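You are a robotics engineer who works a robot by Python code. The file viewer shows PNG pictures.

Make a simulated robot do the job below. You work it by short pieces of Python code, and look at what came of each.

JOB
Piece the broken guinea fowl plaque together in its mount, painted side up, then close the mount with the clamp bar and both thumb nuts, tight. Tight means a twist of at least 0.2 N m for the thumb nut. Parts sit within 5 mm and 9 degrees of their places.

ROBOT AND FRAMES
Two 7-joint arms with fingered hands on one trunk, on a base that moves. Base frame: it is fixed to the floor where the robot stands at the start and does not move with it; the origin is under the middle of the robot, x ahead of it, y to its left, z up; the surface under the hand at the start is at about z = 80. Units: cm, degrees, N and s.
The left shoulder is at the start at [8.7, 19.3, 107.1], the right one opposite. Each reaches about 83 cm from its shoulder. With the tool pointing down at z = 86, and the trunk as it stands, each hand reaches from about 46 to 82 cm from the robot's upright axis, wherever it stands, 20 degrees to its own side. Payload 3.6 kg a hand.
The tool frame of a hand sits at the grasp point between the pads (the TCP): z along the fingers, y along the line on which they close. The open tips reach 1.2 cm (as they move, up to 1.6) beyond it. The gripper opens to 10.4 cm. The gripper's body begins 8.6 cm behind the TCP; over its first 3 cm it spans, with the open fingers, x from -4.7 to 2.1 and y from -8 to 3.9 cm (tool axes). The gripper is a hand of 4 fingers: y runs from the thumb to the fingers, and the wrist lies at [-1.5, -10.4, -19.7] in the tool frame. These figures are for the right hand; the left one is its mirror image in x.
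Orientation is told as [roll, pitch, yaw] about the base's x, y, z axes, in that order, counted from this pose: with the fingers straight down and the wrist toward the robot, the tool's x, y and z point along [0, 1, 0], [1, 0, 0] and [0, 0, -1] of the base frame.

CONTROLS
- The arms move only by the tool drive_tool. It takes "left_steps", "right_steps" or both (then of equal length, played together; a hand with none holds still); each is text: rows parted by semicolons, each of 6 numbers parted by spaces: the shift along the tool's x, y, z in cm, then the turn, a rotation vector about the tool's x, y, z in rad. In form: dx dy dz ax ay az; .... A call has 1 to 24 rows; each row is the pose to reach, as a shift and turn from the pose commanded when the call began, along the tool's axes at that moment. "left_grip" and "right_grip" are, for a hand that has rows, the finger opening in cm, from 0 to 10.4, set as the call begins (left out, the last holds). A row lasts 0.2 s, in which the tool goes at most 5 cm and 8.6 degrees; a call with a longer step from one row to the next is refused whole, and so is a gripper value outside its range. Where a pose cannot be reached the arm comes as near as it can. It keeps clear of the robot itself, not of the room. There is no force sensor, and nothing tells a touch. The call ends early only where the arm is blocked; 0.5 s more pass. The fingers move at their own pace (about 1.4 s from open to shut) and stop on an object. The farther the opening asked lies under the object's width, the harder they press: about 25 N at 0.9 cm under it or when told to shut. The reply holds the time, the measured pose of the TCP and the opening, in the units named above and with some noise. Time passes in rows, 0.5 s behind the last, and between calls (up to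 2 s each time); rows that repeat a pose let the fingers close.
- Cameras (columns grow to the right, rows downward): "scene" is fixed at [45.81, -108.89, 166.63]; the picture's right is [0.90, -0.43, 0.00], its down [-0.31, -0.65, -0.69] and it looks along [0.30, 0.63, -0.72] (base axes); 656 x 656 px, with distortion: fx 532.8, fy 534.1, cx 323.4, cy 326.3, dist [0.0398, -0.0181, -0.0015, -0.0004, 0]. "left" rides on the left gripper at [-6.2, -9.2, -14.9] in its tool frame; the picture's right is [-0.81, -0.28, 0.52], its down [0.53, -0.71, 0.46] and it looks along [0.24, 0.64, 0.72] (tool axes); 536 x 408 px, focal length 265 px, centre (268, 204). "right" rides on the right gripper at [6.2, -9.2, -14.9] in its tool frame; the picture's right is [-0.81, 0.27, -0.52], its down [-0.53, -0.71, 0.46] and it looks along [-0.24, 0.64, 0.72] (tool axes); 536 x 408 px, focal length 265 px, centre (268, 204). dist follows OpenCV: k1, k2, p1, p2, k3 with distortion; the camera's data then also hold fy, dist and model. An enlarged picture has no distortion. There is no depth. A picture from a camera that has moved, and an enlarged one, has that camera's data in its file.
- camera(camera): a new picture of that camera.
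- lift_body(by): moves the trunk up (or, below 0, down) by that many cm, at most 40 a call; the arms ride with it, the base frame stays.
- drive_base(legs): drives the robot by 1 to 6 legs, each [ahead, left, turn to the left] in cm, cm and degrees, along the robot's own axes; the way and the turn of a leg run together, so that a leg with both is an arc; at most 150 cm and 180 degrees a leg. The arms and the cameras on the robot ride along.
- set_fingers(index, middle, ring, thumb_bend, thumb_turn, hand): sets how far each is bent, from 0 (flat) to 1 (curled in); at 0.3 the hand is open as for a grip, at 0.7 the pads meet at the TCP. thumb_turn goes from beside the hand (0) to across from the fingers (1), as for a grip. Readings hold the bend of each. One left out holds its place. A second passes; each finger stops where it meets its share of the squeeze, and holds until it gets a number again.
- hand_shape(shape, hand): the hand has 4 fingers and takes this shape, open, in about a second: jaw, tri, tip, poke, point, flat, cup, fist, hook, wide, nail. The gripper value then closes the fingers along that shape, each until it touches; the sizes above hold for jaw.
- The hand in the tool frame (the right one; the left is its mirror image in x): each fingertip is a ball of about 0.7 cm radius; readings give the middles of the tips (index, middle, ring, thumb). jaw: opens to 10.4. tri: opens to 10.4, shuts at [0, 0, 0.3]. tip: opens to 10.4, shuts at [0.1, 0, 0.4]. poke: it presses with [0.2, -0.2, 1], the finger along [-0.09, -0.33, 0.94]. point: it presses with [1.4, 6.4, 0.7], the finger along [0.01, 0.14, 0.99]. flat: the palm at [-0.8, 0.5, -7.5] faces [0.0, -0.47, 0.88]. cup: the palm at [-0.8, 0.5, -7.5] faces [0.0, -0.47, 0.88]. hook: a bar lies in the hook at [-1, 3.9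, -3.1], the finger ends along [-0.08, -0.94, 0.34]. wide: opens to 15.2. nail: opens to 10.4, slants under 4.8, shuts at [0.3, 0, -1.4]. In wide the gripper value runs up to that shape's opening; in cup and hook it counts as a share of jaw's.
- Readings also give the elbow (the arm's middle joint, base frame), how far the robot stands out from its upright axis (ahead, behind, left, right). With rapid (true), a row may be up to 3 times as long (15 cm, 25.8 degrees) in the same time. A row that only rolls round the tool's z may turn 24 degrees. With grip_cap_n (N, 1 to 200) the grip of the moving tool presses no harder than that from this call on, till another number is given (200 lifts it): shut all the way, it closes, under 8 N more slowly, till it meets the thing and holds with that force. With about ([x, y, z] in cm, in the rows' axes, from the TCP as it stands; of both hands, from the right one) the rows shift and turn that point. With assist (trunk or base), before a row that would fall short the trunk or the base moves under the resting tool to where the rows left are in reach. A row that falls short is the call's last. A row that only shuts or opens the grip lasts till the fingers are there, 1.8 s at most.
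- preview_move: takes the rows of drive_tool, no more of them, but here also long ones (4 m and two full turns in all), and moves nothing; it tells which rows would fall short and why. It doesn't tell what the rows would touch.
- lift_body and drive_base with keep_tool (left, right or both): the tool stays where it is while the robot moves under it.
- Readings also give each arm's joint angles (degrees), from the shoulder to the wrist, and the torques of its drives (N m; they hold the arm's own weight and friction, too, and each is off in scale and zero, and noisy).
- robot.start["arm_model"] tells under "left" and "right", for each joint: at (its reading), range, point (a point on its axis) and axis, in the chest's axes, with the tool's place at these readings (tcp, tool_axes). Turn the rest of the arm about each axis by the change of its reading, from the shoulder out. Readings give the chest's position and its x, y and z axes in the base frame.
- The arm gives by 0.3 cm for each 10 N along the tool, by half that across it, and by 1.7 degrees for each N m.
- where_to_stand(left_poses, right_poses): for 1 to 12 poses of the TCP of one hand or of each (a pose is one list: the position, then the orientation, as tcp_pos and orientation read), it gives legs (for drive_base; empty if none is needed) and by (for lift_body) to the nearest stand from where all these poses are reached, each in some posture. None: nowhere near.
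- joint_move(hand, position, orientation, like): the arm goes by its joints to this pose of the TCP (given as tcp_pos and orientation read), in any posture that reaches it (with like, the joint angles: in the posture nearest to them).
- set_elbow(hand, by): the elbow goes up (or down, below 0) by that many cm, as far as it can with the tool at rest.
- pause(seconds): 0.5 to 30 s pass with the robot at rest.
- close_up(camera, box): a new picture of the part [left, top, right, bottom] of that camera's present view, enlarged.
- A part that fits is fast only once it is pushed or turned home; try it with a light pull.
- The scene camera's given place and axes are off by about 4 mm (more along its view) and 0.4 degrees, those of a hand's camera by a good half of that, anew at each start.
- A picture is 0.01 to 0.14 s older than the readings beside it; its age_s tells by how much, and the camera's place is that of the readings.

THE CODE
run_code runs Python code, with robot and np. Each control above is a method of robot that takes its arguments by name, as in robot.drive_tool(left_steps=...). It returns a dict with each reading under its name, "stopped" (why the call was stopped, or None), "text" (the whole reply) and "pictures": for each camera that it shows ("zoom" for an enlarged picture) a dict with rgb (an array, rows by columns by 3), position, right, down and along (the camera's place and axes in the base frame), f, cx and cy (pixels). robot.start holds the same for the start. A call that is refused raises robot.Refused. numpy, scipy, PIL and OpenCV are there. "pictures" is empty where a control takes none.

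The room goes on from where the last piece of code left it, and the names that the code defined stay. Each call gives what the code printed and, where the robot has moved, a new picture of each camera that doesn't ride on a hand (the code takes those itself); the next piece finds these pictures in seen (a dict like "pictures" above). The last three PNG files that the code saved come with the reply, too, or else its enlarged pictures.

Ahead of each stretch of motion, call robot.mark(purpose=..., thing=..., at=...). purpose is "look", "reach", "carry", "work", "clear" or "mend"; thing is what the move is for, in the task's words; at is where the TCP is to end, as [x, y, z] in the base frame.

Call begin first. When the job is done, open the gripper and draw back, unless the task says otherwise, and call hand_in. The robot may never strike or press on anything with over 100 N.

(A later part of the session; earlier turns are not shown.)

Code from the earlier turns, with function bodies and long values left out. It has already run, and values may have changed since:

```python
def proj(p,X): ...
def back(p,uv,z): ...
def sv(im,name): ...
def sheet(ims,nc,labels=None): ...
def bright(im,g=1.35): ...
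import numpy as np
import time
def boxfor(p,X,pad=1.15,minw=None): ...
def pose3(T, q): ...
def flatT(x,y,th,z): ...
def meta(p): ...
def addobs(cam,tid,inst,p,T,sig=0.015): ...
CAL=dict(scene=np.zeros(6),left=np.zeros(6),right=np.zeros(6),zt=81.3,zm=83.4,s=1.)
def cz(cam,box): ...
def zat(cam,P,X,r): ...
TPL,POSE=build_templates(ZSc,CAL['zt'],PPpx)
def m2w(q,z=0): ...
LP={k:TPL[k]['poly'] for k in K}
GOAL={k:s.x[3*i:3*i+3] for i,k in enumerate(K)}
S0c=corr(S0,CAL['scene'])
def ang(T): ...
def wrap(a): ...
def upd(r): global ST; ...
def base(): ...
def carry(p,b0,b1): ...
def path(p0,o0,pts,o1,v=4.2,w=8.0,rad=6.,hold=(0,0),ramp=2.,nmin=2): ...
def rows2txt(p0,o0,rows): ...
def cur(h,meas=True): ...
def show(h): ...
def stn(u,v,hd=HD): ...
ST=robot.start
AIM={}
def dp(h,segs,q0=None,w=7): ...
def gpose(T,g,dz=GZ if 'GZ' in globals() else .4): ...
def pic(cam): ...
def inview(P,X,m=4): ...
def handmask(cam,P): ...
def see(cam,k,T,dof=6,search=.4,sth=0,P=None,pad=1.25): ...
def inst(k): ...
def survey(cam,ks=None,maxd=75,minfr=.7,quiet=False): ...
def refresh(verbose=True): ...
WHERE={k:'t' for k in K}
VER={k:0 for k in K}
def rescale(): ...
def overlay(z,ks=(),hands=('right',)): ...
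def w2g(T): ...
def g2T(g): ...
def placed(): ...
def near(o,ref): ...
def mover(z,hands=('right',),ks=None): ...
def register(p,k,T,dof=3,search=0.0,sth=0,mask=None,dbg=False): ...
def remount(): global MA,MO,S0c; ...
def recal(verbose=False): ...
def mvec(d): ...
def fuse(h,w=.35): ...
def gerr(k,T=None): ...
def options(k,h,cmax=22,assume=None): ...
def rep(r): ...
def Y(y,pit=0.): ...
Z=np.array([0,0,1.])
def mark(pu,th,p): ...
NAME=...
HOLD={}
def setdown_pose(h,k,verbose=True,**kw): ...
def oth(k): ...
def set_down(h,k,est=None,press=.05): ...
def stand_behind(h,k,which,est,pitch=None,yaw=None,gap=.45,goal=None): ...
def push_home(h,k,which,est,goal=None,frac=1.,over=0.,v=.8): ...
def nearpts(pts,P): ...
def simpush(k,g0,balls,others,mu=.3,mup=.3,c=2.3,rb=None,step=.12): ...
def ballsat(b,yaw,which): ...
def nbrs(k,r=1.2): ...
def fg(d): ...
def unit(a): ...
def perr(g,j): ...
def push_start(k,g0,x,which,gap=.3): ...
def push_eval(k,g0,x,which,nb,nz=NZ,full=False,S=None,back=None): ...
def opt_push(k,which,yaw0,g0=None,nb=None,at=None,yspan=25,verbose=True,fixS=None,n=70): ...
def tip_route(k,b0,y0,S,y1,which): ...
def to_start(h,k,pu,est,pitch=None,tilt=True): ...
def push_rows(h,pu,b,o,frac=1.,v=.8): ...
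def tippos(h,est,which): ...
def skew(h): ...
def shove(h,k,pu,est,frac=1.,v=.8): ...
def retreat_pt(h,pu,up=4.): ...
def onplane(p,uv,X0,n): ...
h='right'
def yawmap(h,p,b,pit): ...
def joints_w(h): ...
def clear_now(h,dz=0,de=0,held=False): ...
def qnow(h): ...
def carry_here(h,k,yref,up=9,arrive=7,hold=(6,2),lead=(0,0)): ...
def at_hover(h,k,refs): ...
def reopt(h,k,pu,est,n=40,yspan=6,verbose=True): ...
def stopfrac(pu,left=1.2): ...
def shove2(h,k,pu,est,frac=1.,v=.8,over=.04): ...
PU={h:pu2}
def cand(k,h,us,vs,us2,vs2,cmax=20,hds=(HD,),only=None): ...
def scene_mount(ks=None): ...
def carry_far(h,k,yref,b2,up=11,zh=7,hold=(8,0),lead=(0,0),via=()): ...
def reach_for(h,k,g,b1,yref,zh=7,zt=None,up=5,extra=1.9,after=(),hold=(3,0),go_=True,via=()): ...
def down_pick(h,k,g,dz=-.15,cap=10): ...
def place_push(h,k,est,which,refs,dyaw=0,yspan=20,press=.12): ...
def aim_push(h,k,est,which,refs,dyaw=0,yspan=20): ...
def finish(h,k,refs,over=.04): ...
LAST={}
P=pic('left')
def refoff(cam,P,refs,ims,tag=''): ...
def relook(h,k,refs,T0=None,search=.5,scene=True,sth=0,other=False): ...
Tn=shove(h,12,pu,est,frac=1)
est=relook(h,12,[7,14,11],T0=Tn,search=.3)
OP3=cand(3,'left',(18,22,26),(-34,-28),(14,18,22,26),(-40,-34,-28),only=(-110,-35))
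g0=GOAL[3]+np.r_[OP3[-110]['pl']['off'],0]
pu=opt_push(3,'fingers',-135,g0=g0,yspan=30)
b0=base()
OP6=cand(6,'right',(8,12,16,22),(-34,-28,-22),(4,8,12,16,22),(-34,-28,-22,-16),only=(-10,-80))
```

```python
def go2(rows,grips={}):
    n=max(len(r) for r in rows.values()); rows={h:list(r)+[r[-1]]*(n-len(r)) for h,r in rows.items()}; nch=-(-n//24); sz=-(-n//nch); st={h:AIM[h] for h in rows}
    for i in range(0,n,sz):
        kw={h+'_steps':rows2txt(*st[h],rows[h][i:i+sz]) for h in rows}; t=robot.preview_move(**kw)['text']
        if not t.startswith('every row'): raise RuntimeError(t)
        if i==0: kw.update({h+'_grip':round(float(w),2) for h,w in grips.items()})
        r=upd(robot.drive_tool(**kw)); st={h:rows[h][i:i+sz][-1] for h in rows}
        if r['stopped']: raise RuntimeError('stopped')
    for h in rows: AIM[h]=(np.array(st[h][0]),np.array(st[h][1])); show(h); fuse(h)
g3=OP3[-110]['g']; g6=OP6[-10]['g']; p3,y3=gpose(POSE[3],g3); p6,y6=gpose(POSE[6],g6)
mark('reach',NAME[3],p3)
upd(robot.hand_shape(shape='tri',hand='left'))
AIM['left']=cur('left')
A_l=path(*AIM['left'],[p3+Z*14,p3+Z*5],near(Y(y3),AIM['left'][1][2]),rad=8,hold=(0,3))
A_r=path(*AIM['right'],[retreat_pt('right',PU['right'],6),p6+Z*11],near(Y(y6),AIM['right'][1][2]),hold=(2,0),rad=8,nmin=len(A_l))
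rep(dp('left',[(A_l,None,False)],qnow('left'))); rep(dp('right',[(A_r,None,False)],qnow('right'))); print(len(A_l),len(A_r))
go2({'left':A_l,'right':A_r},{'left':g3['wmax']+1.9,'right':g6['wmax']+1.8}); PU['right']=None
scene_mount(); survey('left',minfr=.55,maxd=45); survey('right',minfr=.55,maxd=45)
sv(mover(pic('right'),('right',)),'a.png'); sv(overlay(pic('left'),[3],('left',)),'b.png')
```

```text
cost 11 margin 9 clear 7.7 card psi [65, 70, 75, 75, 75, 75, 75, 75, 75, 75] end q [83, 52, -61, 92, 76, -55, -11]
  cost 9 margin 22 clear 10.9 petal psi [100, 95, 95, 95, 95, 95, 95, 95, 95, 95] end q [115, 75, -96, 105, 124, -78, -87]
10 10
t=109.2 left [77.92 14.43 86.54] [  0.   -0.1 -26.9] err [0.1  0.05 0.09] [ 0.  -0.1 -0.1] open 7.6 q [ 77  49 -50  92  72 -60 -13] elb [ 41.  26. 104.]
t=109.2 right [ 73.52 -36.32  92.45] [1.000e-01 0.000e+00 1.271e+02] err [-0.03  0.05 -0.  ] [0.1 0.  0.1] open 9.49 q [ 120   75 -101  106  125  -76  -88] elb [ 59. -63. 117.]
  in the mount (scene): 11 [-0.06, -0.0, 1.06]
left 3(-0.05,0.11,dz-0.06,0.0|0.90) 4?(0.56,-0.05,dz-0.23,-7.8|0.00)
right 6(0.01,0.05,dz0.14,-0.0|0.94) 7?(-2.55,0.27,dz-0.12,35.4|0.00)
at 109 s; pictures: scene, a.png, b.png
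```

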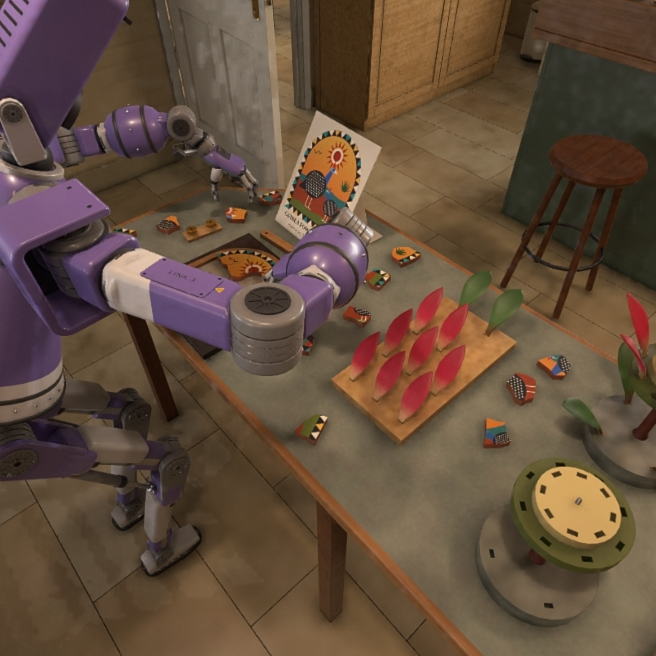

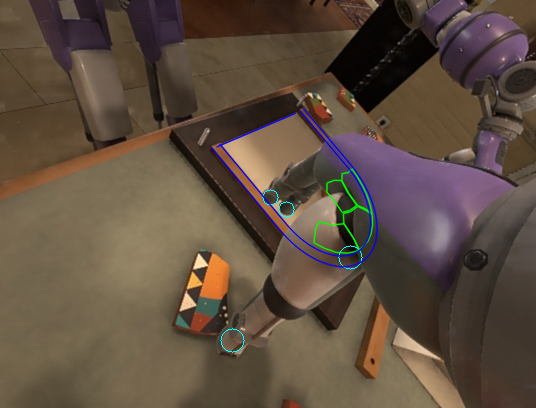

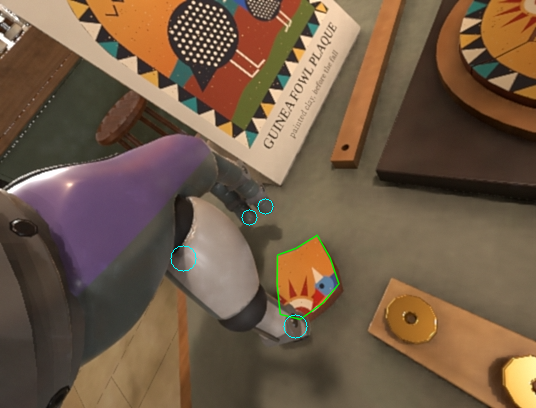

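```python
for j in (12,14):
    P=S0c; z=cz('scene',boxfor(P,pose3(POSE[j],LP[j]))); T,e,fr=register(z,j,POSE[j],3,search=.3); print(j,gerr(j,T),e,fr)
    if fr>.5 and e<4: POSE[j]=T; VER[j]+=1
sv(mover(zat('scene',S0c,m2w([0,17],1.4),6),()),'b.png')
recal(); h='left'
G=down_pick(h,3,g3,dz=-.2,cap=14)
```

```text
12 [-0.03 -0.09  1.7 ] 1.613105058670044 0.8702122468894853
14 [-0.04  0.11 -0.27] 3.7619707584381104 0.7555671537926235
t=110.3 left [78.1  14.37 83.65] [ -0.1  -0.1 -26.9] err [ 0.3  -0.04  0.19] [-0.1 -0.1 -0.1] open 7.6 q [ 74  48 -50  89  71 -57 -15] elb [ 41.  25. 103.]
  shard seen off by [-0.09  0.04  0.05] 0.0 1.2 0.82
t=111.4 left [77.58 14.42 81.22] [  0.   -0.1 -26.9] err [ 0.06 -0.05  0.06] [-0.1 -0.2 -0.2] open 7.59 q [ 72  47 -51  88  71 -55 -16] elb [ 40.  25. 102.]
  open: pos [ 0.13  0.08 -0.24] tilt [ 0.6 -0.1] yaw 19.7 wanted [-0.   -0.03] 2.5 0.67
t=113.0 left [77.57 14.44 81.22] [  0.   -0.1 -26.9] err [ 0.05 -0.03  0.06] [-0.1 -0.2 -0.2] open 4.81 q [ 72  47 -51  88  71 -55 -16] elb [ 40.  25. 102.]
[[-0.8, 2.89, 0.37], [0.82, 3.12, 0.41], [2.45, -0.71, -5.66], [0.07, -3.29, 0.31]]
  held: pos [ 0.16 -0.16 -0.16] tilt [ 0.6 -0.4] yaw 19.9 2.1 0.61 width 5.38
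at 113 s; pictures: scene, b.png, a.png
```

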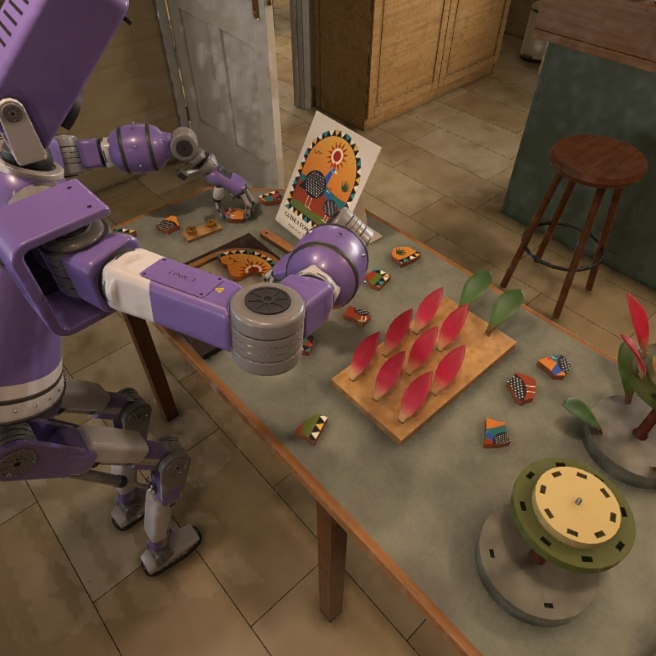

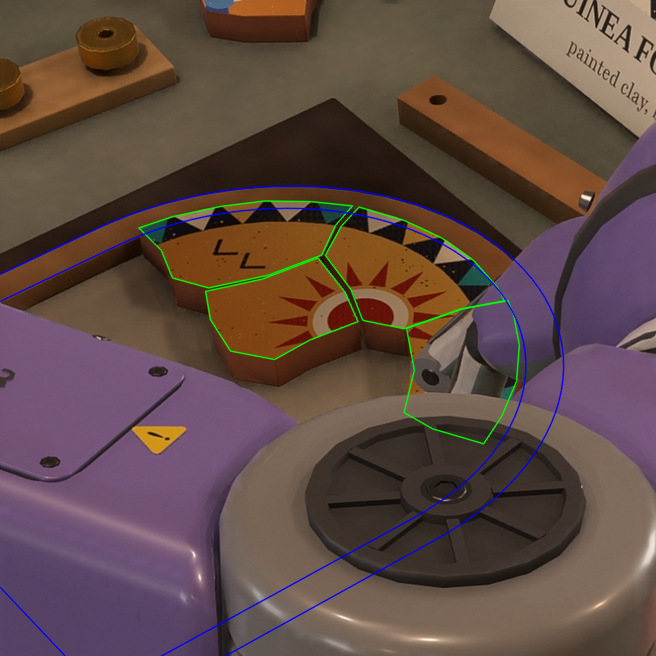

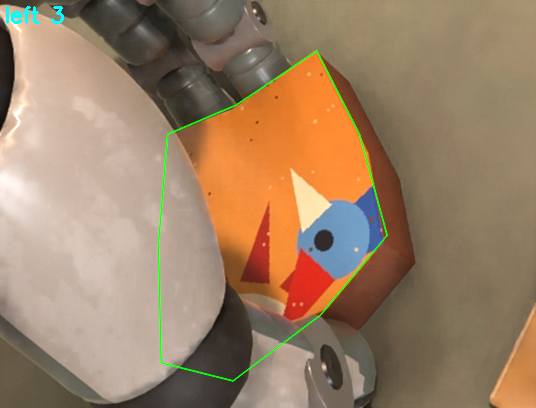

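```python
carry_here(h,3,-95,up=7,arrive=6,hold=(3,1))
est=at_hover(h,3,[7,14,11,12])
```

```text
set-down: dir 40 dist 3.80 gap 0.93 side 0.34 normal 31
  cost 5 margin 39 clear 6.3 card psi [75, 80, 80, 80, 80, 80, 80, 80, 80, 80, 80, 80, 80] end q [99, 20, -88, 98, 95, -58, -41]
  preview: ok
t=116.1 left [ 68.8  -19.12  85.35] [ -0.4  -0.1 -95.3] err [ 0.01 -0.22 -0.13] [-0.4 -0.1  0.1] open 4.69 q [ 82  17 -68  97  81 -75 -42] elb [ 53.  13. 100.]
  held: pos [ 0.45 -0.21 -0.07] tilt [ 3.6 -1.2] yaw 19.0 2.8 0.55 open 4.69
   ref 7 [-0.16 -0.28  0.  ] 2.7 0.4
  true-aim [-0.15 -0.42 -0.08]
at 116 s; pictures: scene, a.png, b.png
```

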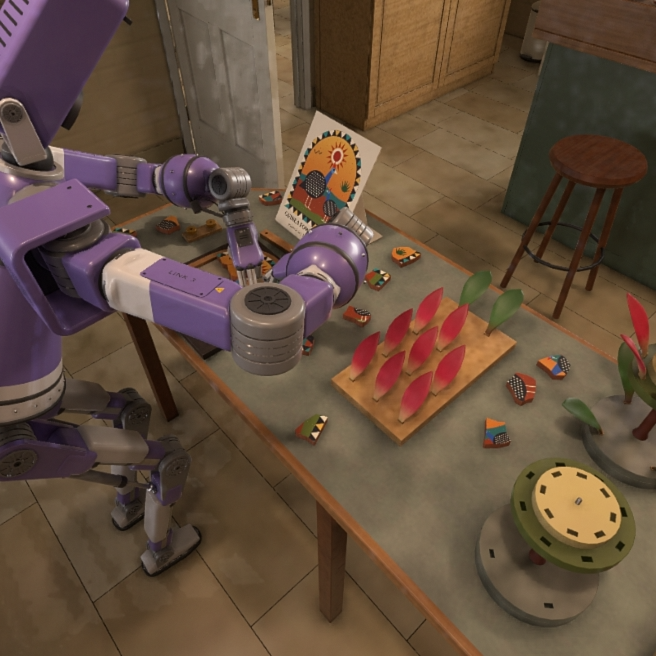

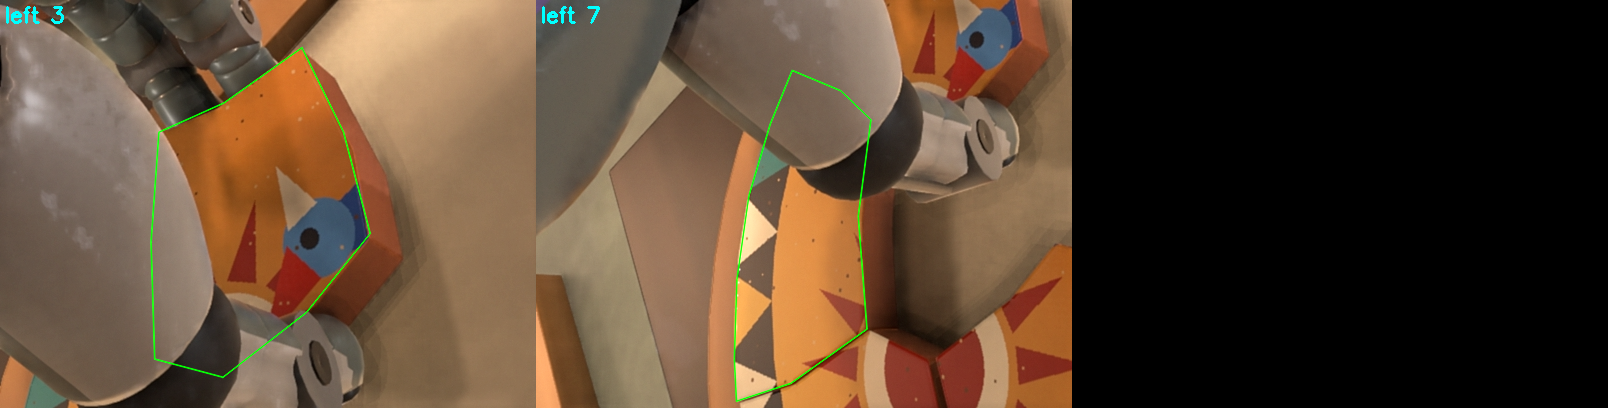

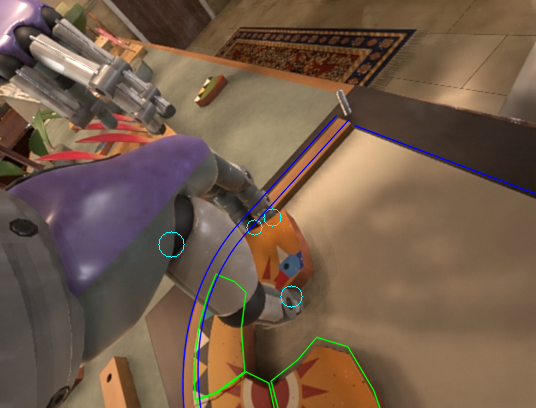

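```python
def recal(verbose=False):
    gs={k:w2g(POSE[k]) for k in placed()}; refresh(verbose); rescale(); remount()
    for k,g_ in gs.items(): POSE[k]=g2T(g_)
def calib_here(h,ks=None):
    P=pic(h)
    for j in ks or placed():
        if not inview(P,POSE[j][1][None],5): continue
        s=see(h,j,POSE[j],P=P,search=.2)
        if s and s['fr']>.38 and s['e']<4:
            VER[j]+=1; addobs('scene',0,inst(j),meta(S0c)|{k_:S0c[k_] for k_ in('position','right','down','along')}|{'raw':S0c['raw']},POSE[j],sig=.04); addobs(h,ST['time'],inst(j),s['z'],s['T'],sig=.03)
calib_here('left'); recal(True)
src=open('plan2.py').read().replace("def plan_place(k,tips,others,goal=None,need=.35,room=.22,verbose=True,maxang=32):","def plan_place(k,tips,others,goal=None,need=.35,room=.22,verbose=True,maxang=32):\n    lo,hi=DIRS.get(k,(-90,90))").replace("    for i,a in enumerate(A):\n        for d in np.arange(.8,8,.15):","    for i,a in enumerate(A):\n        if not lo<=a<=hi: continue\n        for d in np.arange(.8,8,.15):")
open('plan2.py','w').write(src); DIRS={}; exec(src)
for rg_ in ((17,23),(28,32),(38,42)):
    DIRS[3]=rg_; setdown_pose(h,3); opt_push(3,'fingers',-135,g0=GOAL[3]+np.r_[HOLD[h]['pl']['off'],0],yspan=30,n=40)
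```

```text
scene [-0.416 -0.439  0.226  0.29   0.087 -0.276] +- [0.1  0.11 0.14 0.02 0.04 0.04]
left [ 0.072 -0.012  0.131 -0.175  0.017 -0.302] +- [0.09 0.08 0.11 0.05 0.07 0.06]
right [ 0.123 -0.017  0.069 -0.024 -0.111 -0.051] +- [0.08 0.08 0.11 0.06 0.06 0.06]
zt,zm,s [81.5636 83.6399  0.9994] [0.144 0.144 0.001] rms 0.22 worst 0.8 noise rms [0.056 0.068 0.029 0.016 0.016 0.025]
set-down: dir 18 dist 4.10 gap 1.63 side 0.38 normal 34
  push fingers: start [5.61 7.96] end [ 4.26 12.17] yaw -157.1 cost 0.11 -> [[0.02, -0.01, -0.17], [0.03, -0.01, 0.87], [-0.01, -0.02, -0.95]] squeeze 0.00 {}
set-down: dir 30 dist 3.95 gap 1.62 side 0.55 normal 41
  push fingers: start [6.81 8.67] end [ 4.65 12.43] yaw -129.2 cost 0.09 -> [[-0.0, 0.01, 0.54], [-0.02, -0.01, 2.15], [-0.01, 0.01, -0.74]] squeeze 0.00 {}
set-down: dir 40 dist 3.80 gap 0.94 side 0.35 normal 31
  push fingers: start [7.58 9.25] end [ 4.81 12.48] yaw -120.5 cost 0.19 -> [[0.08, 0.07, -0.87], [0.1, 0.07, -0.04], [0.09, 0.07, -2.18]] squeeze 0.00 {}
at 116 s; pictures: 589_zoom.png, 590_zoom.png
```

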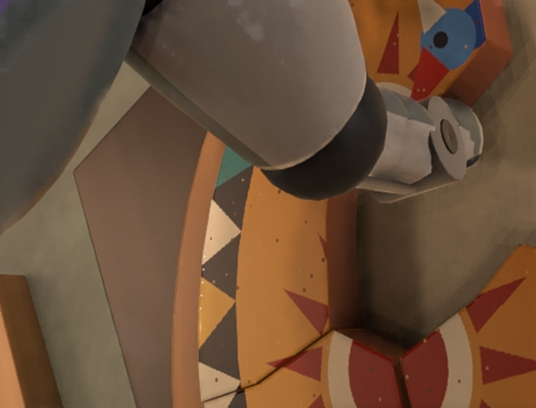

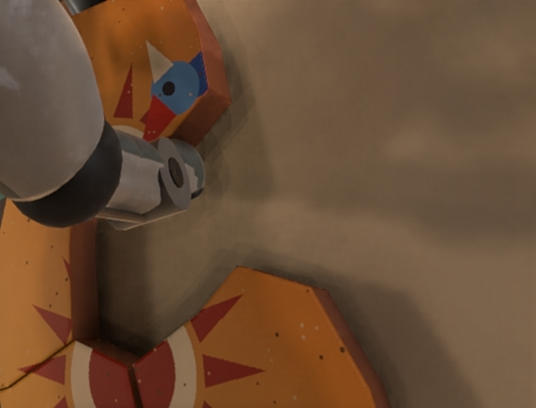

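```python
DIRS[3]=(26,29); R_=[7,14,11,12]
est=at_hover(h,3,R_)
est,pu,fr=place_push(h,3,est,'fingers',R_,dyaw=-35,yspan=20)
```

```text
held: pos [0.49 0.11 0.28] tilt [ 8.4 -1.8] yaw 16.3 2.6 0.52 open 4.69
   ref 7 [-0.09 -0.15  0.01] 2.6 0.39
  true-aim [-0.08 -0.29 -0.07]
set-down: dir 28 dist 3.95 gap 1.77 side 0.58 normal 44
t=117.6 left [ 67.89 -17.96  83.87] [  0.3   0.  -91.4] err [ 0.02 -0.09 -0.01] [ 0.  -0.1  0.3] open 4.69 q [ 79  20 -68 101  78 -72 -39] elb [51. 14. 99.]
t=119.1 left [ 67.89 -17.96  83.87] [  0.3   0.  -91.4] err [ 0.02 -0.09 -0.01] [ 0.  -0.1  0.3] open 5.87 q [ 79  20 -68 101  78 -72 -39] elb [51. 14. 99.]
[[-0.89, 3.65, 0.39], [0.81, 3.69, 0.43], [2.55, -0.69, -5.64], [0.03, -3.86, 0.27]]
   ref 12 [-0.04 -0.12  0.13] -0.3 2.0 0.48
   hand  [ 1.36 -3.4   2.33] dz -0.28 2.8 0.62 
  shard 3 off goal [ 1.34 -3.48  2.13] hand true-aim [-0.01 -0.18  0.09]
  push fingers: start [5.85 8.23] end [ 4.43 12.29] yaw -146.4 cost 0.15 -> [[0.02, -0.01, 0.45], [-0.01, -0.03, 2.38], [0.0, -0.01, -0.44]] squeeze 0.00 {}
t=121.8 left [ 67.52 -18.5   84.53] [  -0.2   17.  -146.7] err [ 0.03 -0.11  0.  ] [-0.2  0.1  0. ] open 5.88 q [ 92   5 -80  90  84 -94 -80] elb [ 57.   8. 104.]
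   ref 7 [-0.05 -0.04 -0.1 ] -0.0 1.1 0.63
   ref 11 [-0.06 -0.11 -0.07] 0.1 0.8 0.64
   ref 12 [-0.06 -0.1  -0.03] 0.0 1.2 0.98
   hand  [ 1.31 -3.38  4.41] dz 0.15 2.5 0.7 
  shard 3 off goal [ 1.4  -3.45  4.43] hand true-aim [-0.03 -0.19 -0.05]
  tip along -0.02 across 0.02 height 0.85
t=123.4 left [ 70.08 -16.71  84.72] [-1.000e-01  1.690e+01 -1.456e+02] err [ 0.01 -0.08  0.04] [-0.3  0.   0.1] open 5.95 q [ 94   6 -79  85  85 -94 -85] elb [ 58.   8. 105.]
  expected [ 0.38 -1.16  1.3 ]
   ref 7 [-0.12 -0.15  0.02] -0.1 3.4 0.46
   ref 14 [-0.11 -0.14  0.03] -0.1 2.1 0.9
   ref 11 [-0.12 -0.13  0.05] -0.1 1.2 0.97
   ref 12 [-0.13 -0.16  0.07] -0.2 2.2 0.93
   hand  [ 0.17 -0.9   2.56] dz -0.11 2.6 0.73 
  shard 3 off goal [ 0.26 -1.04  2.44] hand true-aim [-0.11 -0.22  0.08]
  go on: tip gap 0.13, end shifted by [-0.07  0.  ], cost 0.16 -> 0.14, pred [-0.1  -0.02  1.32]
at 123 s; pictures: scene, b.png, a.png
```

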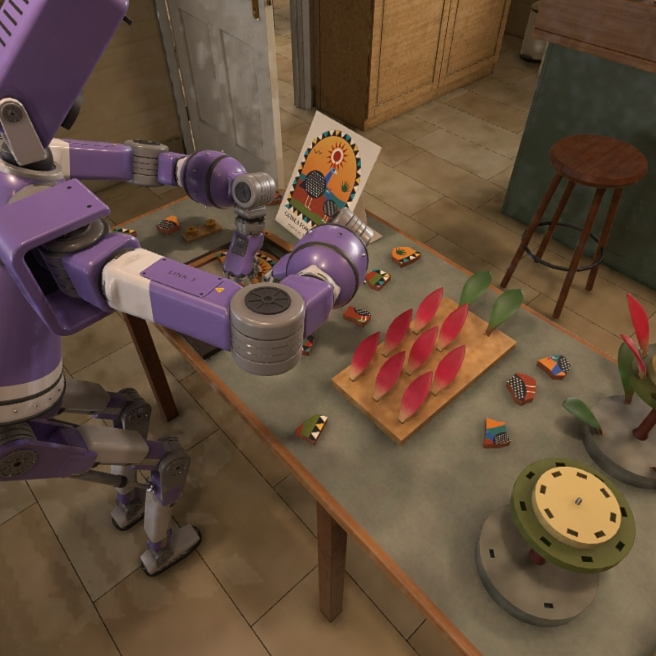

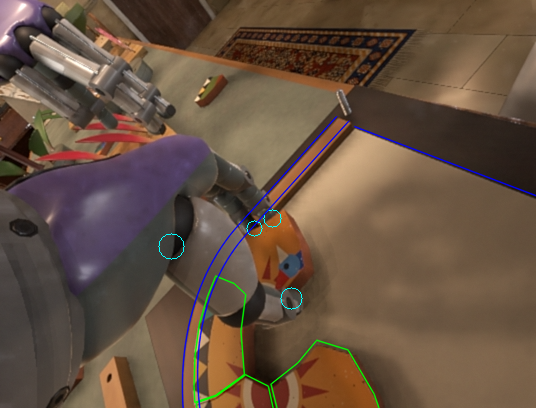

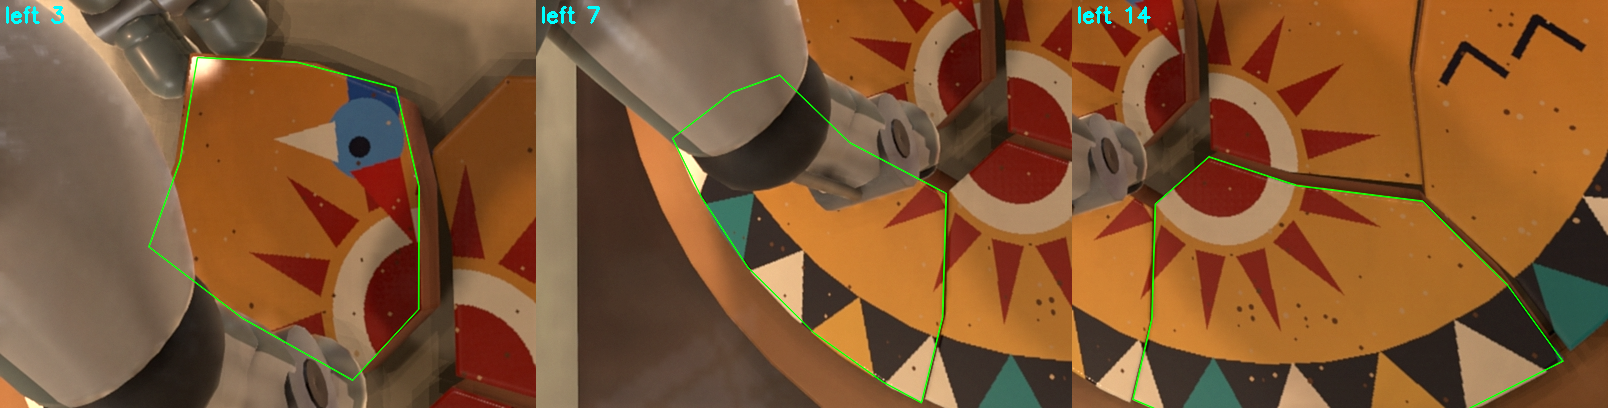

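```python
s=see(h,3,POSE[3],dof=4,search=.3); print(gerr(3,s['T']),s['T'][1][2]-CAL['zm'],s['e'],s['fr']); register(s['z'],3,s['T'],4,mask=handmask(h,s['z']),dbg=True); sv(bright(s['im']),'a.png')
s=see(h,3,POSE[3],dof=3,search=.3); print(gerr(3,s['T']),s['e'],s['fr']); sv(bright(s['im']),'b.png')
```

```text
[ 0.21 -0.92  1.94] -0.14330317299769035 2.4953513145446777 0.7520506210452309
[ 0.17 -0.91  1.94] 2.7558765411376953 0.7318959456292476
at 123 s; pictures: c.png, a.png, b.png
```

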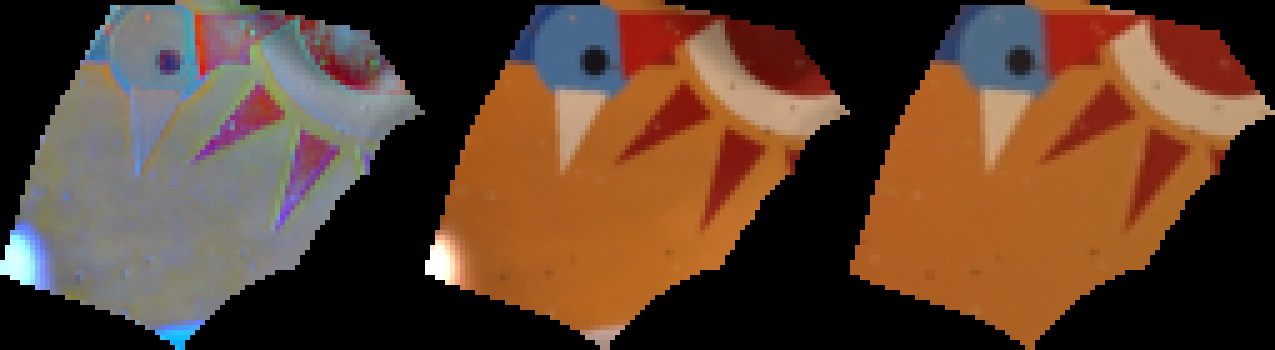

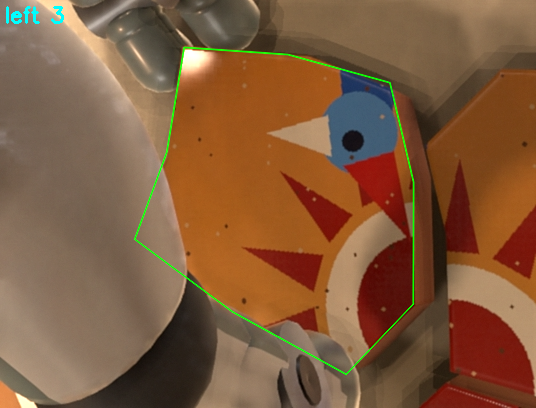

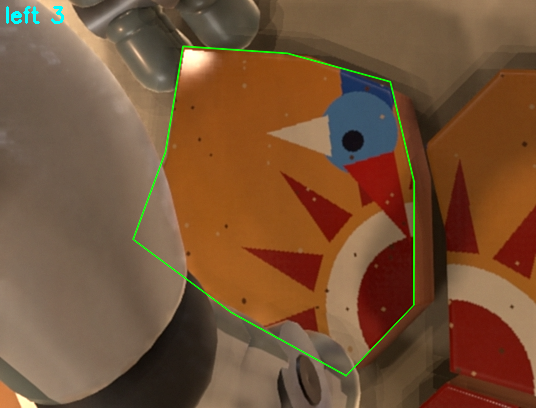

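```python
src=open('reg2.py').read()
src=src.replace("lt=np.log(col+14)","lt=np.log(col+24)").replace("d=np.log(c*g+14)-lt","d=np.log(np.maximum(c*g[:3]+g[3:],-10)+24)-lt").replace("return (d-m)*1.5+m*.8","return (d-m)*1.7+m*.9")
src=src.replace("""            g=np.median((col+4)/(c+4),0); w_=np.ones(len(c))
            for _ in range(2): r=resid(c,w_,g); w_=1/(1+(r*r).sum(1)/.03)
""","""            g=np.r_[np.median((col+4)/(c+4),0),0,0,0]; w_=np.ones(len(c))
            for _ in range(2): r=resid(c,w_,g); w_=1/(1+(r*r).sum(1)/.04)
            if lev>0:
                for _ in range(2):
                    Jb=[]
                    for i in range(3):
                        d=np.zeros(6); d[3+i]=2; d[i]=-2/(c[:,i].mean()+1); Jb.append((d,(resid(c,w_,g+d)-r).ravel()))
                    Jx=np.array([j for _,j in Jb]).T; ww=np.repeat(w_,3); a=-np.linalg.solve((Jx*ww[:,None]).T@Jx+np.eye(3)*2e-3,Jx.T@(ww*r.ravel()))
                    a=np.clip(a,-9,9); g=g+sum(x_*d for x_,(d,_) in zip(a,Jb)); r=resid(c,w_,g); w_=1/(1+(r*r).sum(1)/.04)
""").replace("c=grab(x); gg=g/np.exp(np.log(g).mean()); good=e<.25","c=grab(x); g=np.median((col+4)/(c+4),0); gg=g/np.exp(np.log(g).mean()); good=e<.25").replace("a_=np.log(c*g+14)[good]","a_=np.log(c*g+24)[good]").replace("for it in range(12):","for it in range(12 if lev<2 else 20):").replace("lam=np.array([0,0,0,.5,30,30])","lam=np.array([0,0,0,.5,100,100])")
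open('reg2.py','w').write(src); exec(src)
t0=time.time()
for dof in (3,4,6):
    s=see(h,3,POSE[3],dof=dof,search=.3); print(dof,gerr(3,s['T']),round(s['T'][1][2]-CAL['zm'],2),np.degrees(s['T'][0][:2,2]).round(1),s['e'],s['fr'],time.time()-t0)
register(s['z'],3,s['T'],4,mask=handmask(h,s['z']),dbg=True); sv(bright(s['im']),'a.png')
```

```text
3 [ 0.17 -0.91  1.91] 0.0 [0. 0.] 2.0495490411498944 0.7829857042418561 2.0226316452026367
4 [ 0.21 -0.92  1.93] -0.15 [0. 0.] 2.0614554106961167 0.7876728380595266 3.796973705291748
6 [ 0.18 -0.91  2.34] -0.11 [-0.9 -3. ] 2.0203678948537336 0.7937661120224982 6.386091232299805
at 123 s; pictures: c.png, a.png
```

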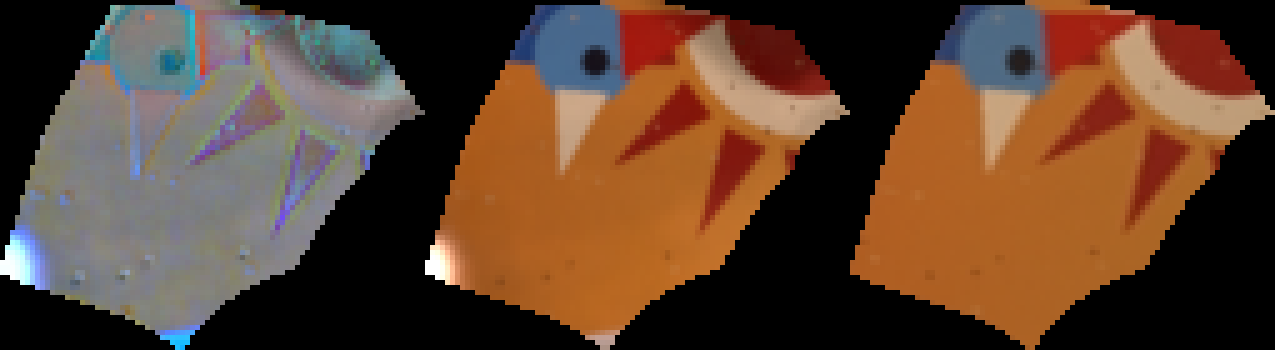

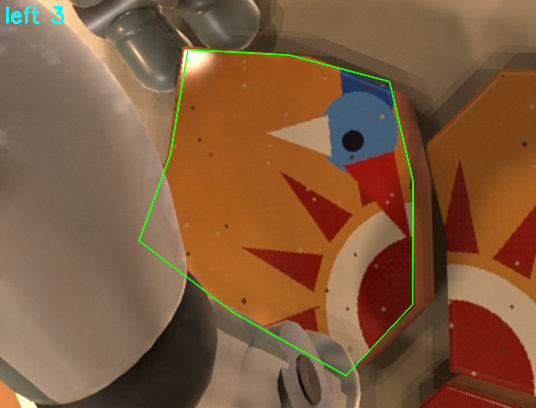

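```python
src=open('obs.py').read().replace("def see(cam,k,T,dof=6,","def see(cam,k,T,dof=4,"); open('obs.py','w').write(src); exec(src)
est=relook(h,3,R_,search=.2); pu=reopt(h,3,LAST['pu'],est); LAST.update(est=est,pu=pu); PU[h]=pu
est=finish(h,3,R_,over=0)
```

```text
ref 7 [-0.12 -0.15  0.03] -0.1 1.3 0.54
   ref 14 [-0.11 -0.14  0.02] -0.1 1.4 0.93
   ref 11 [-0.12 -0.13  0.04] -0.1 1.2 0.97
   ref 12 [-0.14 -0.16  0.08] -0.1 1.5 0.98
   hand  [ 0.21 -0.92  1.93] dz -0.16 2.0 0.79 
  shard 3 off goal [ 0.29 -1.06  1.85] hand true-aim [-0.11 -0.22  0.08]
  go on: tip gap 0.12, end shifted by [ 0.01 -0.  ], cost 0.12 -> 0.12, pred [-0.08 -0.02  1.13]
t=124.3 left [ 71.1  -15.92  84.37] [-1.000e-01  1.690e+01 -1.456e+02] err [-0.04 -0.04 -0.17] [-0.3  0.   0.1] open 5.96 q [ 94   6 -78  82  85 -95 -87] elb [ 57.   8. 105.]
  expected [-0.08 -0.02  1.21]
   ref 14 [-0.01 -0.1  -0.04] -0.5 1.5 0.96
   ref 11 [ 0.03 -0.09 -0.03] -0.1 1.2 0.98
   ref 12 [ 0.01 -0.14  0.  ] 0.0 2.3 0.97
   hand  [-0.22  0.14  0.58] dz -0.01 2.0 0.75 
   scene [0.56 0.04 9.9 ] 99.0 0.0 (not used)
  shard 3 off goal [-0.12  0.13  0.43] hand true-aim [-0.03 -0.14 -0.19]
at 124 s; pictures: scene, a.png
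```

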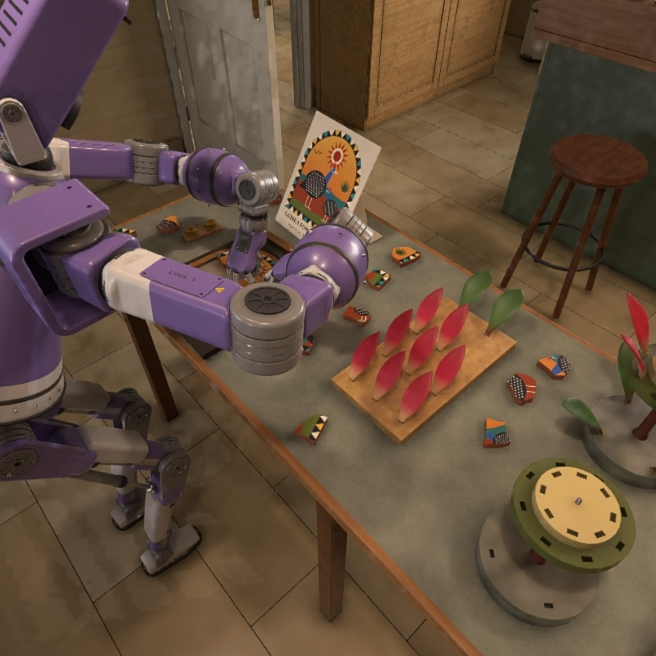

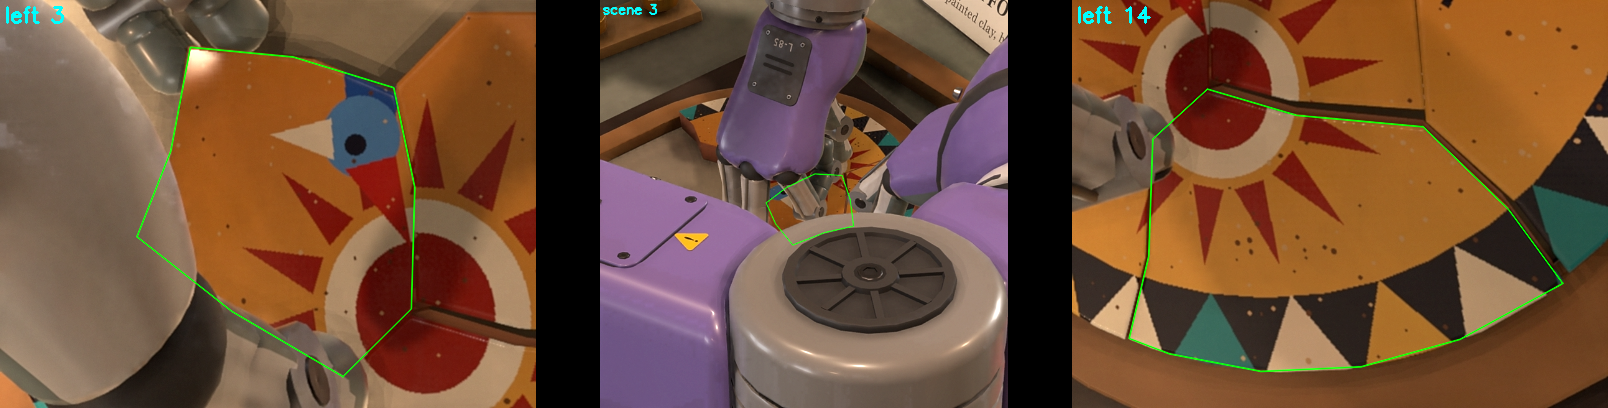

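```python
b2=stn(6,-27); b0=base()
WHERE_bak=dict(WHERE)
op2=options(2,'left',assume=[7,14,11,12,3,6]); o2=[o for o in op2 if wrap(o['g']['a']-90)==-90][0]; g2=o2['g']; CONE={}
print('left pick',yawmap('left',o2['pp'],b2,0)); print('left place',yawmap('left',o2['pq'],b2,0)); print('left push',yawmap('left',o2['pq']+Z,b2,18))
print('right place',yawmap('right',OP6[-10]['pq'],b2,0)); print('right push',yawmap('right',OP6[-10]['pq']+Z,b2,-14))
nb=nbrs(2); nb[6]=GOAL[6]; pu=opt_push(2,'fingers',-110,g0=GOAL[2]+np.r_[o2['pl']['off'],0],nb=nb,yspan=25,n=30)
p6,y6=gpose(POSE[6],g6); hl=carry(o2['pp']+Z*9,b2,b0)
A_l=path(*AIM['left'],[retreat_pt('left',PU['left'],7),hl],near(Y(o2['yp']+b0[2]-b2[2]),AIM['left'][1][2]),hold=(3,0),rad=8)
A_r=path(*AIM['right'],[p6+Z*3.5,p6+Z*2],near(Y(y6),AIM['right'][1][2]),v=2.5,rad=2)
rep(dp('left',[(A_l,None,False)],qnow('left')))
mark('reach',NAME[6],p6)
go2({'left':A_l,'right':A_r}); PU['left']=None; scene_mount()
h='right'; G=down_pick(h,6,g6,dz=-.2,cap=14)
```

```text
a=  90 c=14 w=4.6 | pick yaw(rel)   91 hand clear 21.6 | place yaw   89 push dir  48 dist 4.9 gap 2.02 side 0.40 normal 21
a=-160 c= 8 w=5.9 | pick yaw(rel) -159 hand clear 23.2 | place yaw -161 push dir  32 dist 3.8 gap 1.23 side 0.41 normal  6
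a= -90 c=10 w=4.7 | pick yaw(rel)  -89 hand clear 23.4 | place yaw  -91 push dir  48 dist 5.0 gap 2.12 side 0.40 normal 21
a=  -5 c=20 w=5.5 | pick yaw(rel)   -4 hand clear 23.3 | place yaw   -6 push dir  32 dist 4.6 gap 1.52 side 0.41 normal  6
left pick  -1  -1  -1  -1  -1   5  28  28  28  28  28  28  28  28  25  20  17  11  -1  -1  -1  -1
left place  -1  -1  -1  16  28  28  28  28  28  28  28  28  22  15  10   6   2  -1  -1  -1  -1  16
left push  20  22  25  27  28  28  28  28  28  28  28  28  28  26  23  10   0   7  20  22  25  27
right place  22   3  -1  -1  -1   1   8  13  18  23  28  28  28  28  28  28  28  28  22   3  -1  -1
right push  -1  -1  -1  -1  -1  -1  -1   2   7  14  23  28  28  28  28  28  28  24  -1  -1  -1  -1
  push fingers: start [2.56 5.42] end [-1.42  9.5 ] yaw -111.4 cost 0.07 -> [[-0.01, 0.02, -0.65], [0.04, -0.0, 0.17], [-0.05, 0.05, -1.54]] squeeze 0.00 {12: [-0.0, -0.01, 0.15]}
  cost 6 margin 25 clear 13.5 card psi [75, 80, 85, 90, 90, 90, 90, 90, 90, 90, 90, 90, 90] end q [108, 48, -86, 59, 123, -78, -84]
t=127.4 left [75.48 21.51 90.59] [  0.1  -0.2 -72.7] err [-0.06  0.21  0.13] [ 0.1 -0.2  0. ] open 5.9 q [ 94  45 -57  59 104 -88 -80] elb [ 46.  26. 109.]
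t=127.4 right [ 73.6  -36.38  83.58] [1.000e-01 0.000e+00 1.271e+02] err [ 0.01 -0.05  0.12] [0.1 0.  0.1] open 9.49 q [ 110   71 -106  100  123  -66  -96] elb [ 61. -61. 115.]
  in the mount (scene): 11 [-0.06, -0.0, 1.06]; 12 [-0.07, -0.07, 1.63]; 14 [-0.03, 0.13, 0.07]
  shard seen off by [-0.04 -0.06  0.02] -0.1 2.5 0.78
t=128.5 right [ 73.59 -36.38  81.18] [ 0.000e+00 -1.000e-01  1.267e+02] err [ 0.05 -0.03 -0.02] [ 0.1 -0.1 -0.2] open 9.49 q [ 107   69 -106   98  123  -63  -98] elb [ 61. -61. 114.]
  open: pos [-0.1  -0.14 -0.41] tilt [0.  0.1] yaw -79.7 wanted [-0.1  -0.06] 3.7 0.59
t=130.0 right [ 73.59 -36.39  81.18] [ 0.000e+00 -1.000e-01  1.267e+02] err [ 0.05 -0.04 -0.02] [ 0.1 -0.1 -0.2] open 7.05 q [ 107   69 -106   98  123  -63  -98] elb [ 61. -61. 114.]
[[0.86, 4.43, 0.42], [-0.9, 4.04, 0.36], [-2.55, -0.73, -5.72], [-0.02, -4.17, 0.31]]
  held: pos [-0.07 -0.07 -0.41] tilt [0.  0.1] yaw -80.1 3.0 0.6 width 7.36
at 130 s; pictures: scene, a.png
```

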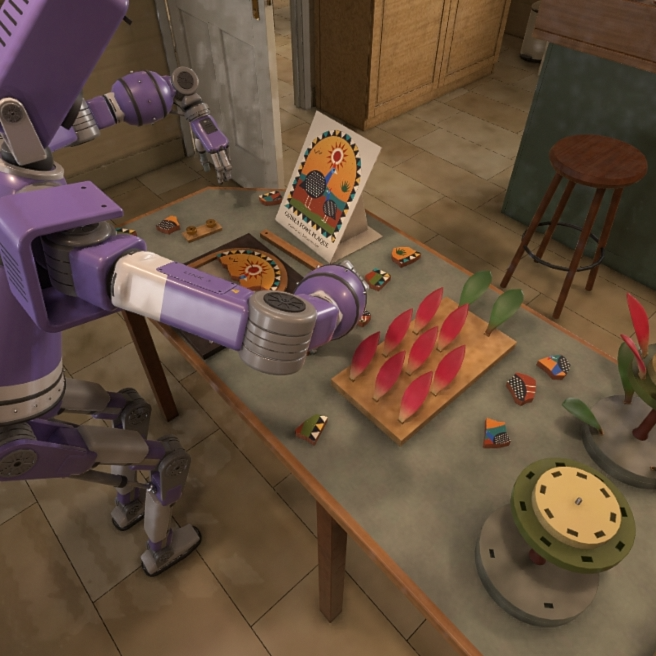

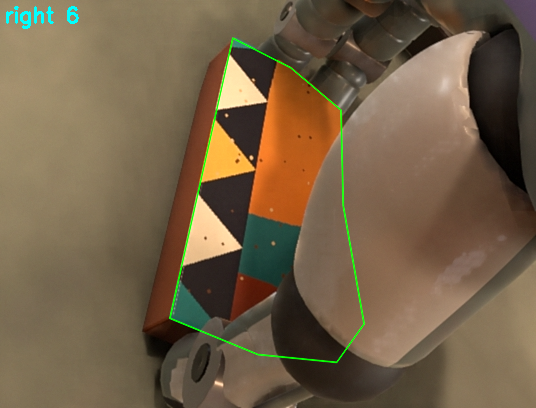

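```python
R_=[11,12,14,3]
carry_far(h,6,0,b2,up=8,zh=6,hold=(4,0))
est=at_hover(h,6,R_)
for rg_ in ((9,11),(14,16),(20,24)):
    DIRS[6]=rg_; setdown_pose(h,6); opt_push(6,'thumb',AIM[h][1][2],g0=GOAL[6]+np.r_[HOLD[h]['pl']['off'],0],n=30)
```

```text
set-down: dir 10 dist 3.05 gap 0.75 side 0.43 normal 0
  cost 25 margin 17 clear 6.4 petal psi [105, 95, 95, 95, 95, 95, 95, 95, 95, 100, 100, 100, 100, 100] end q [112, 13, -110, 101, 43, -82, 112]
  preview: ok
t=134.5 right [76.17 -3.79 89.43] [ 0.1 -0.3  4.8] err [-0.03  0.05  0.2 ] [ 0.1 -0.3  0. ] open 6.77 q [109  16 -96 106  43 -93 103] elb [ 72. -34. 112.]
t=136.4 base [ 12.73 -24.4   16.1 ] uv [  5.5 -27. ] aim [ 13.3 -24.3  16.1]
t=137.5 right [60.94 -7.21 85.11] [ 0.  -0.1  4.5] err [ 0.26  0.11 -0.12] [ 0.  -0.1  0. ] open 6.75 q [105  15 -98 102  39 -89 104] elb [ 56. -38. 110.]
  held: pos [-0.17 -0.12 -0.49] tilt [0.  0.1] yaw -80.7 6.6 0.4 open 6.75
   ref 11 [0.1  0.01 0.  ] 4.6 0.43
  true-aim [ 0.23  0.07 -0.06]
set-down: dir 10 dist 3.05 gap 0.75 side 0.43 normal 0
  push thumb: start [-7.04  2.99] end [-7.61  6.24] yaw 4.5 cost 0.09 -> [[0.01, 0.0, -0.22], [-0.06, 0.01, 0.97], [0.09, -0.01, -1.38]] squeeze 0.00 {}
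set-down: dir 15 dist 3.20 gap 1.05 side 0.53 normal 5
  push thumb: start [-6.39  2.95] end [-7.28  6.29] yaw 4.5 cost 0.09 -> [[0.0, -0.01, -0.03], [-0.07, -0.0, 1.19], [0.09, -0.01, -1.24]] squeeze 0.00 {}
set-down: dir 20 dist 3.35 gap 1.37 side 0.63 normal 10
  push thumb: start [-5.7   2.97] end [-7.01  6.35] yaw 4.5 cost 0.10 -> [[-0.04, -0.0, -0.54], [-0.1, -0.01, 0.68], [0.04, -0.0, -1.77]] squeeze 0.00 {}
at 138 s; pictures: scene, a.png, b.png
```

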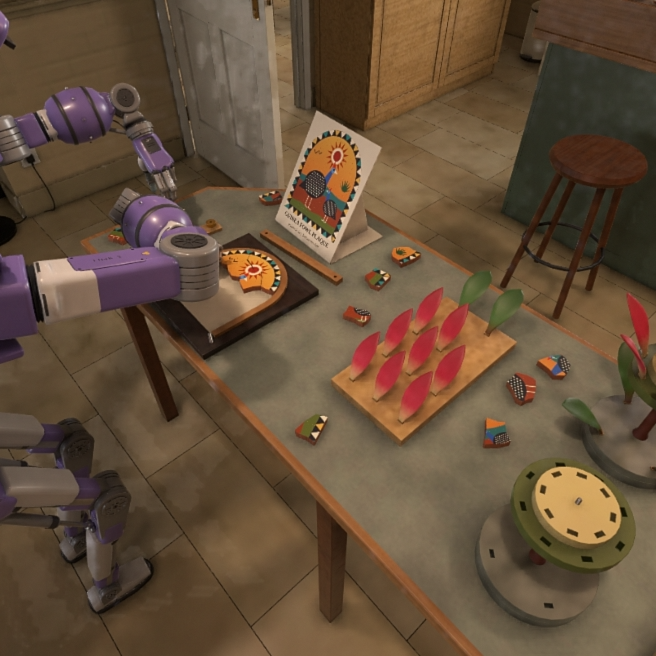

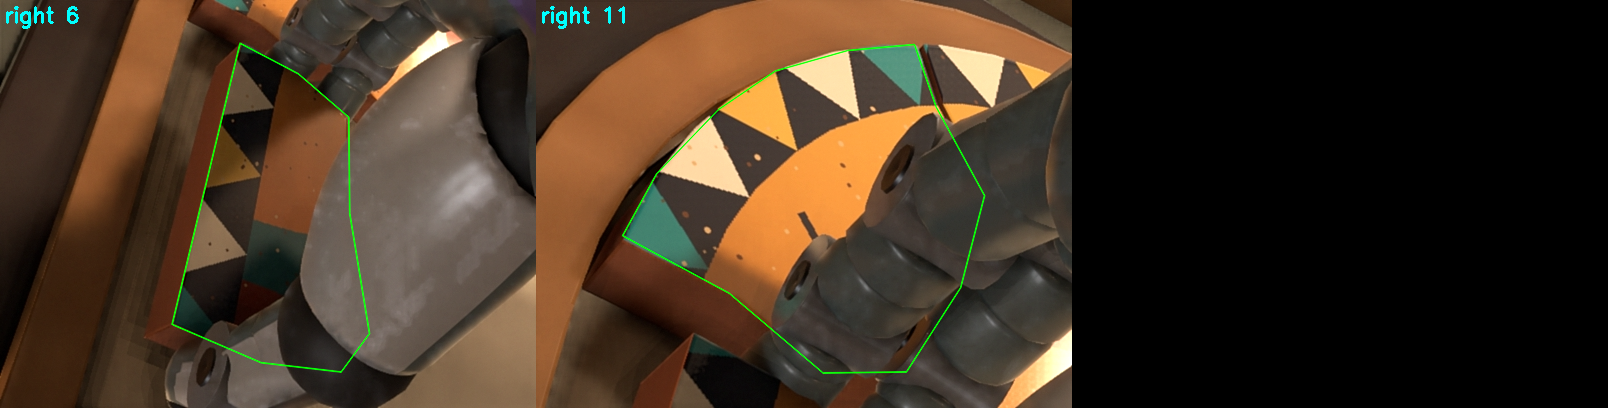

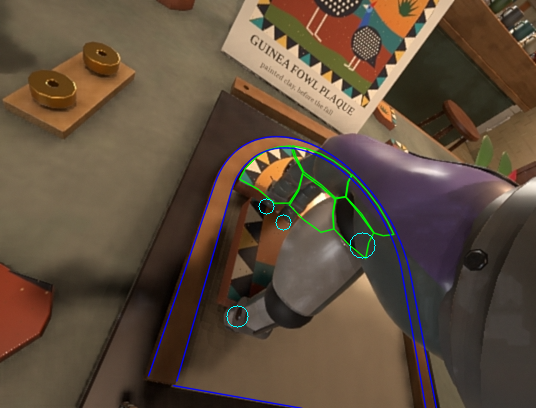

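```python
DIRS[6]=(12,16); scene_mount()
est,pu,fr=place_push(h,6,est,'thumb',R_)
```

```text
in the mount (scene): 3 [-0.15, 0.13, 0.4]; 7 [-0.03, 0.14, -0.25]; 12 [-0.08, -0.07, 1.55]; 14 [-0.03, 0.13, 0.08]
set-down: dir 12 dist 3.05 gap 0.88 side 0.48 normal 3
t=138.7 right [60.99 -7.41 83.37] [ 0.1 -0.2  5.1] err [ 0.45 -0.02  0.29] [ 0.1 -0.2 -0. ] open 6.79 q [ 104   15 -100  101   37  -87  104] elb [ 55. -38. 109.]
t=140.2 right [60.96 -7.41 83.35] [ 0.  -0.3  5.1] err [ 0.42 -0.02  0.27] [ 0.  -0.4 -0. ] open 8.32 q [ 104   15 -100  101   37  -87  105] elb [ 55. -38. 109.]
[[0.89, 4.79, 0.32], [-0.97, 5.1, 0.42], [-2.44, -0.73, -5.61], [0.0, -4.86, 0.35]]
   ref 11 [ 0.07  0.04 -0.03] 0.0 4.6 0.39
   hand  [ 0.71 -2.92  0.13] dz 0.03 5.8 0.46 
  shard 6 off goal [ 0.7  -2.9   0.15] hand true-aim [0.42 0.01 0.22]
  push thumb: start [-6.62  3.13] end [-7.39  6.3 ] yaw 5.1 cost 0.11 -> [[-0.01, 0.02, 0.01], [-0.07, 0.02, 1.1], [0.07, 0.01, -1.11]] squeeze 0.00 {}
t=141.7 right [61.13 -9.01 84.51] [ -0.1 -12.2   5.2] err [0.26 0.19 0.17] [-0.1  0.3  0.1] open 8.23 q [ 104   16 -106  109   25  -94  112] elb [ 55. -38. 109.]
   ref 11 [ 0.    0.06 -0.03] -0.0 1.6 0.74
   hand  [ 0.76 -2.92  0.01] dz 0.07 7.6 0.51 (not used)
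   left ref 11 [ 0.06 -0.12  0.04] -0.0 0.8 0.92
   left ref 12 [ 0.05 -0.15  0.04] -0.1 1.0 0.88
   left ref 14 [ 0.08 -0.19  0.01] -0.1 2.0 0.76
   left ref 3 [-0.01 -0.08  0.08] -0.3 1.2 0.67
   other [ 0.7  -2.87  0.16] 3.0 0.83
  shard 6 off goal [ 0.7  -2.87  0.16] hand true-aim [0.25 0.23 0.13]
  tip along -0.07 across 0.27 height 0.96
t=143.0 right [63.2  -8.43 84.51] [  0.4 -12.5   5. ] err [0.32 0.03 0.13] [ 0.3 -0.  -0. ] open 8.18 q [ 104   16 -105  105   25  -91  110] elb [ 55. -38. 109.]
  expected [ 0.29 -1.15 -0.  ]
   ref 11 [0.03 0.18 0.01] -0.0 3.4 0.61
   hand  [ 0.46 -1.2   0.95] dz -0.00 7.2 0.54 
  shard 6 off goal [ 0.32 -1.17  0.91] hand true-aim [0.32 0.17 0.13]
  go on: tip gap -0.07, end shifted by [-0.02 -0.03], cost 0.04 -> 0.04, pred [ 0.02  0.   -0.3 ]
at 143 s; pictures: scene, a.png
```

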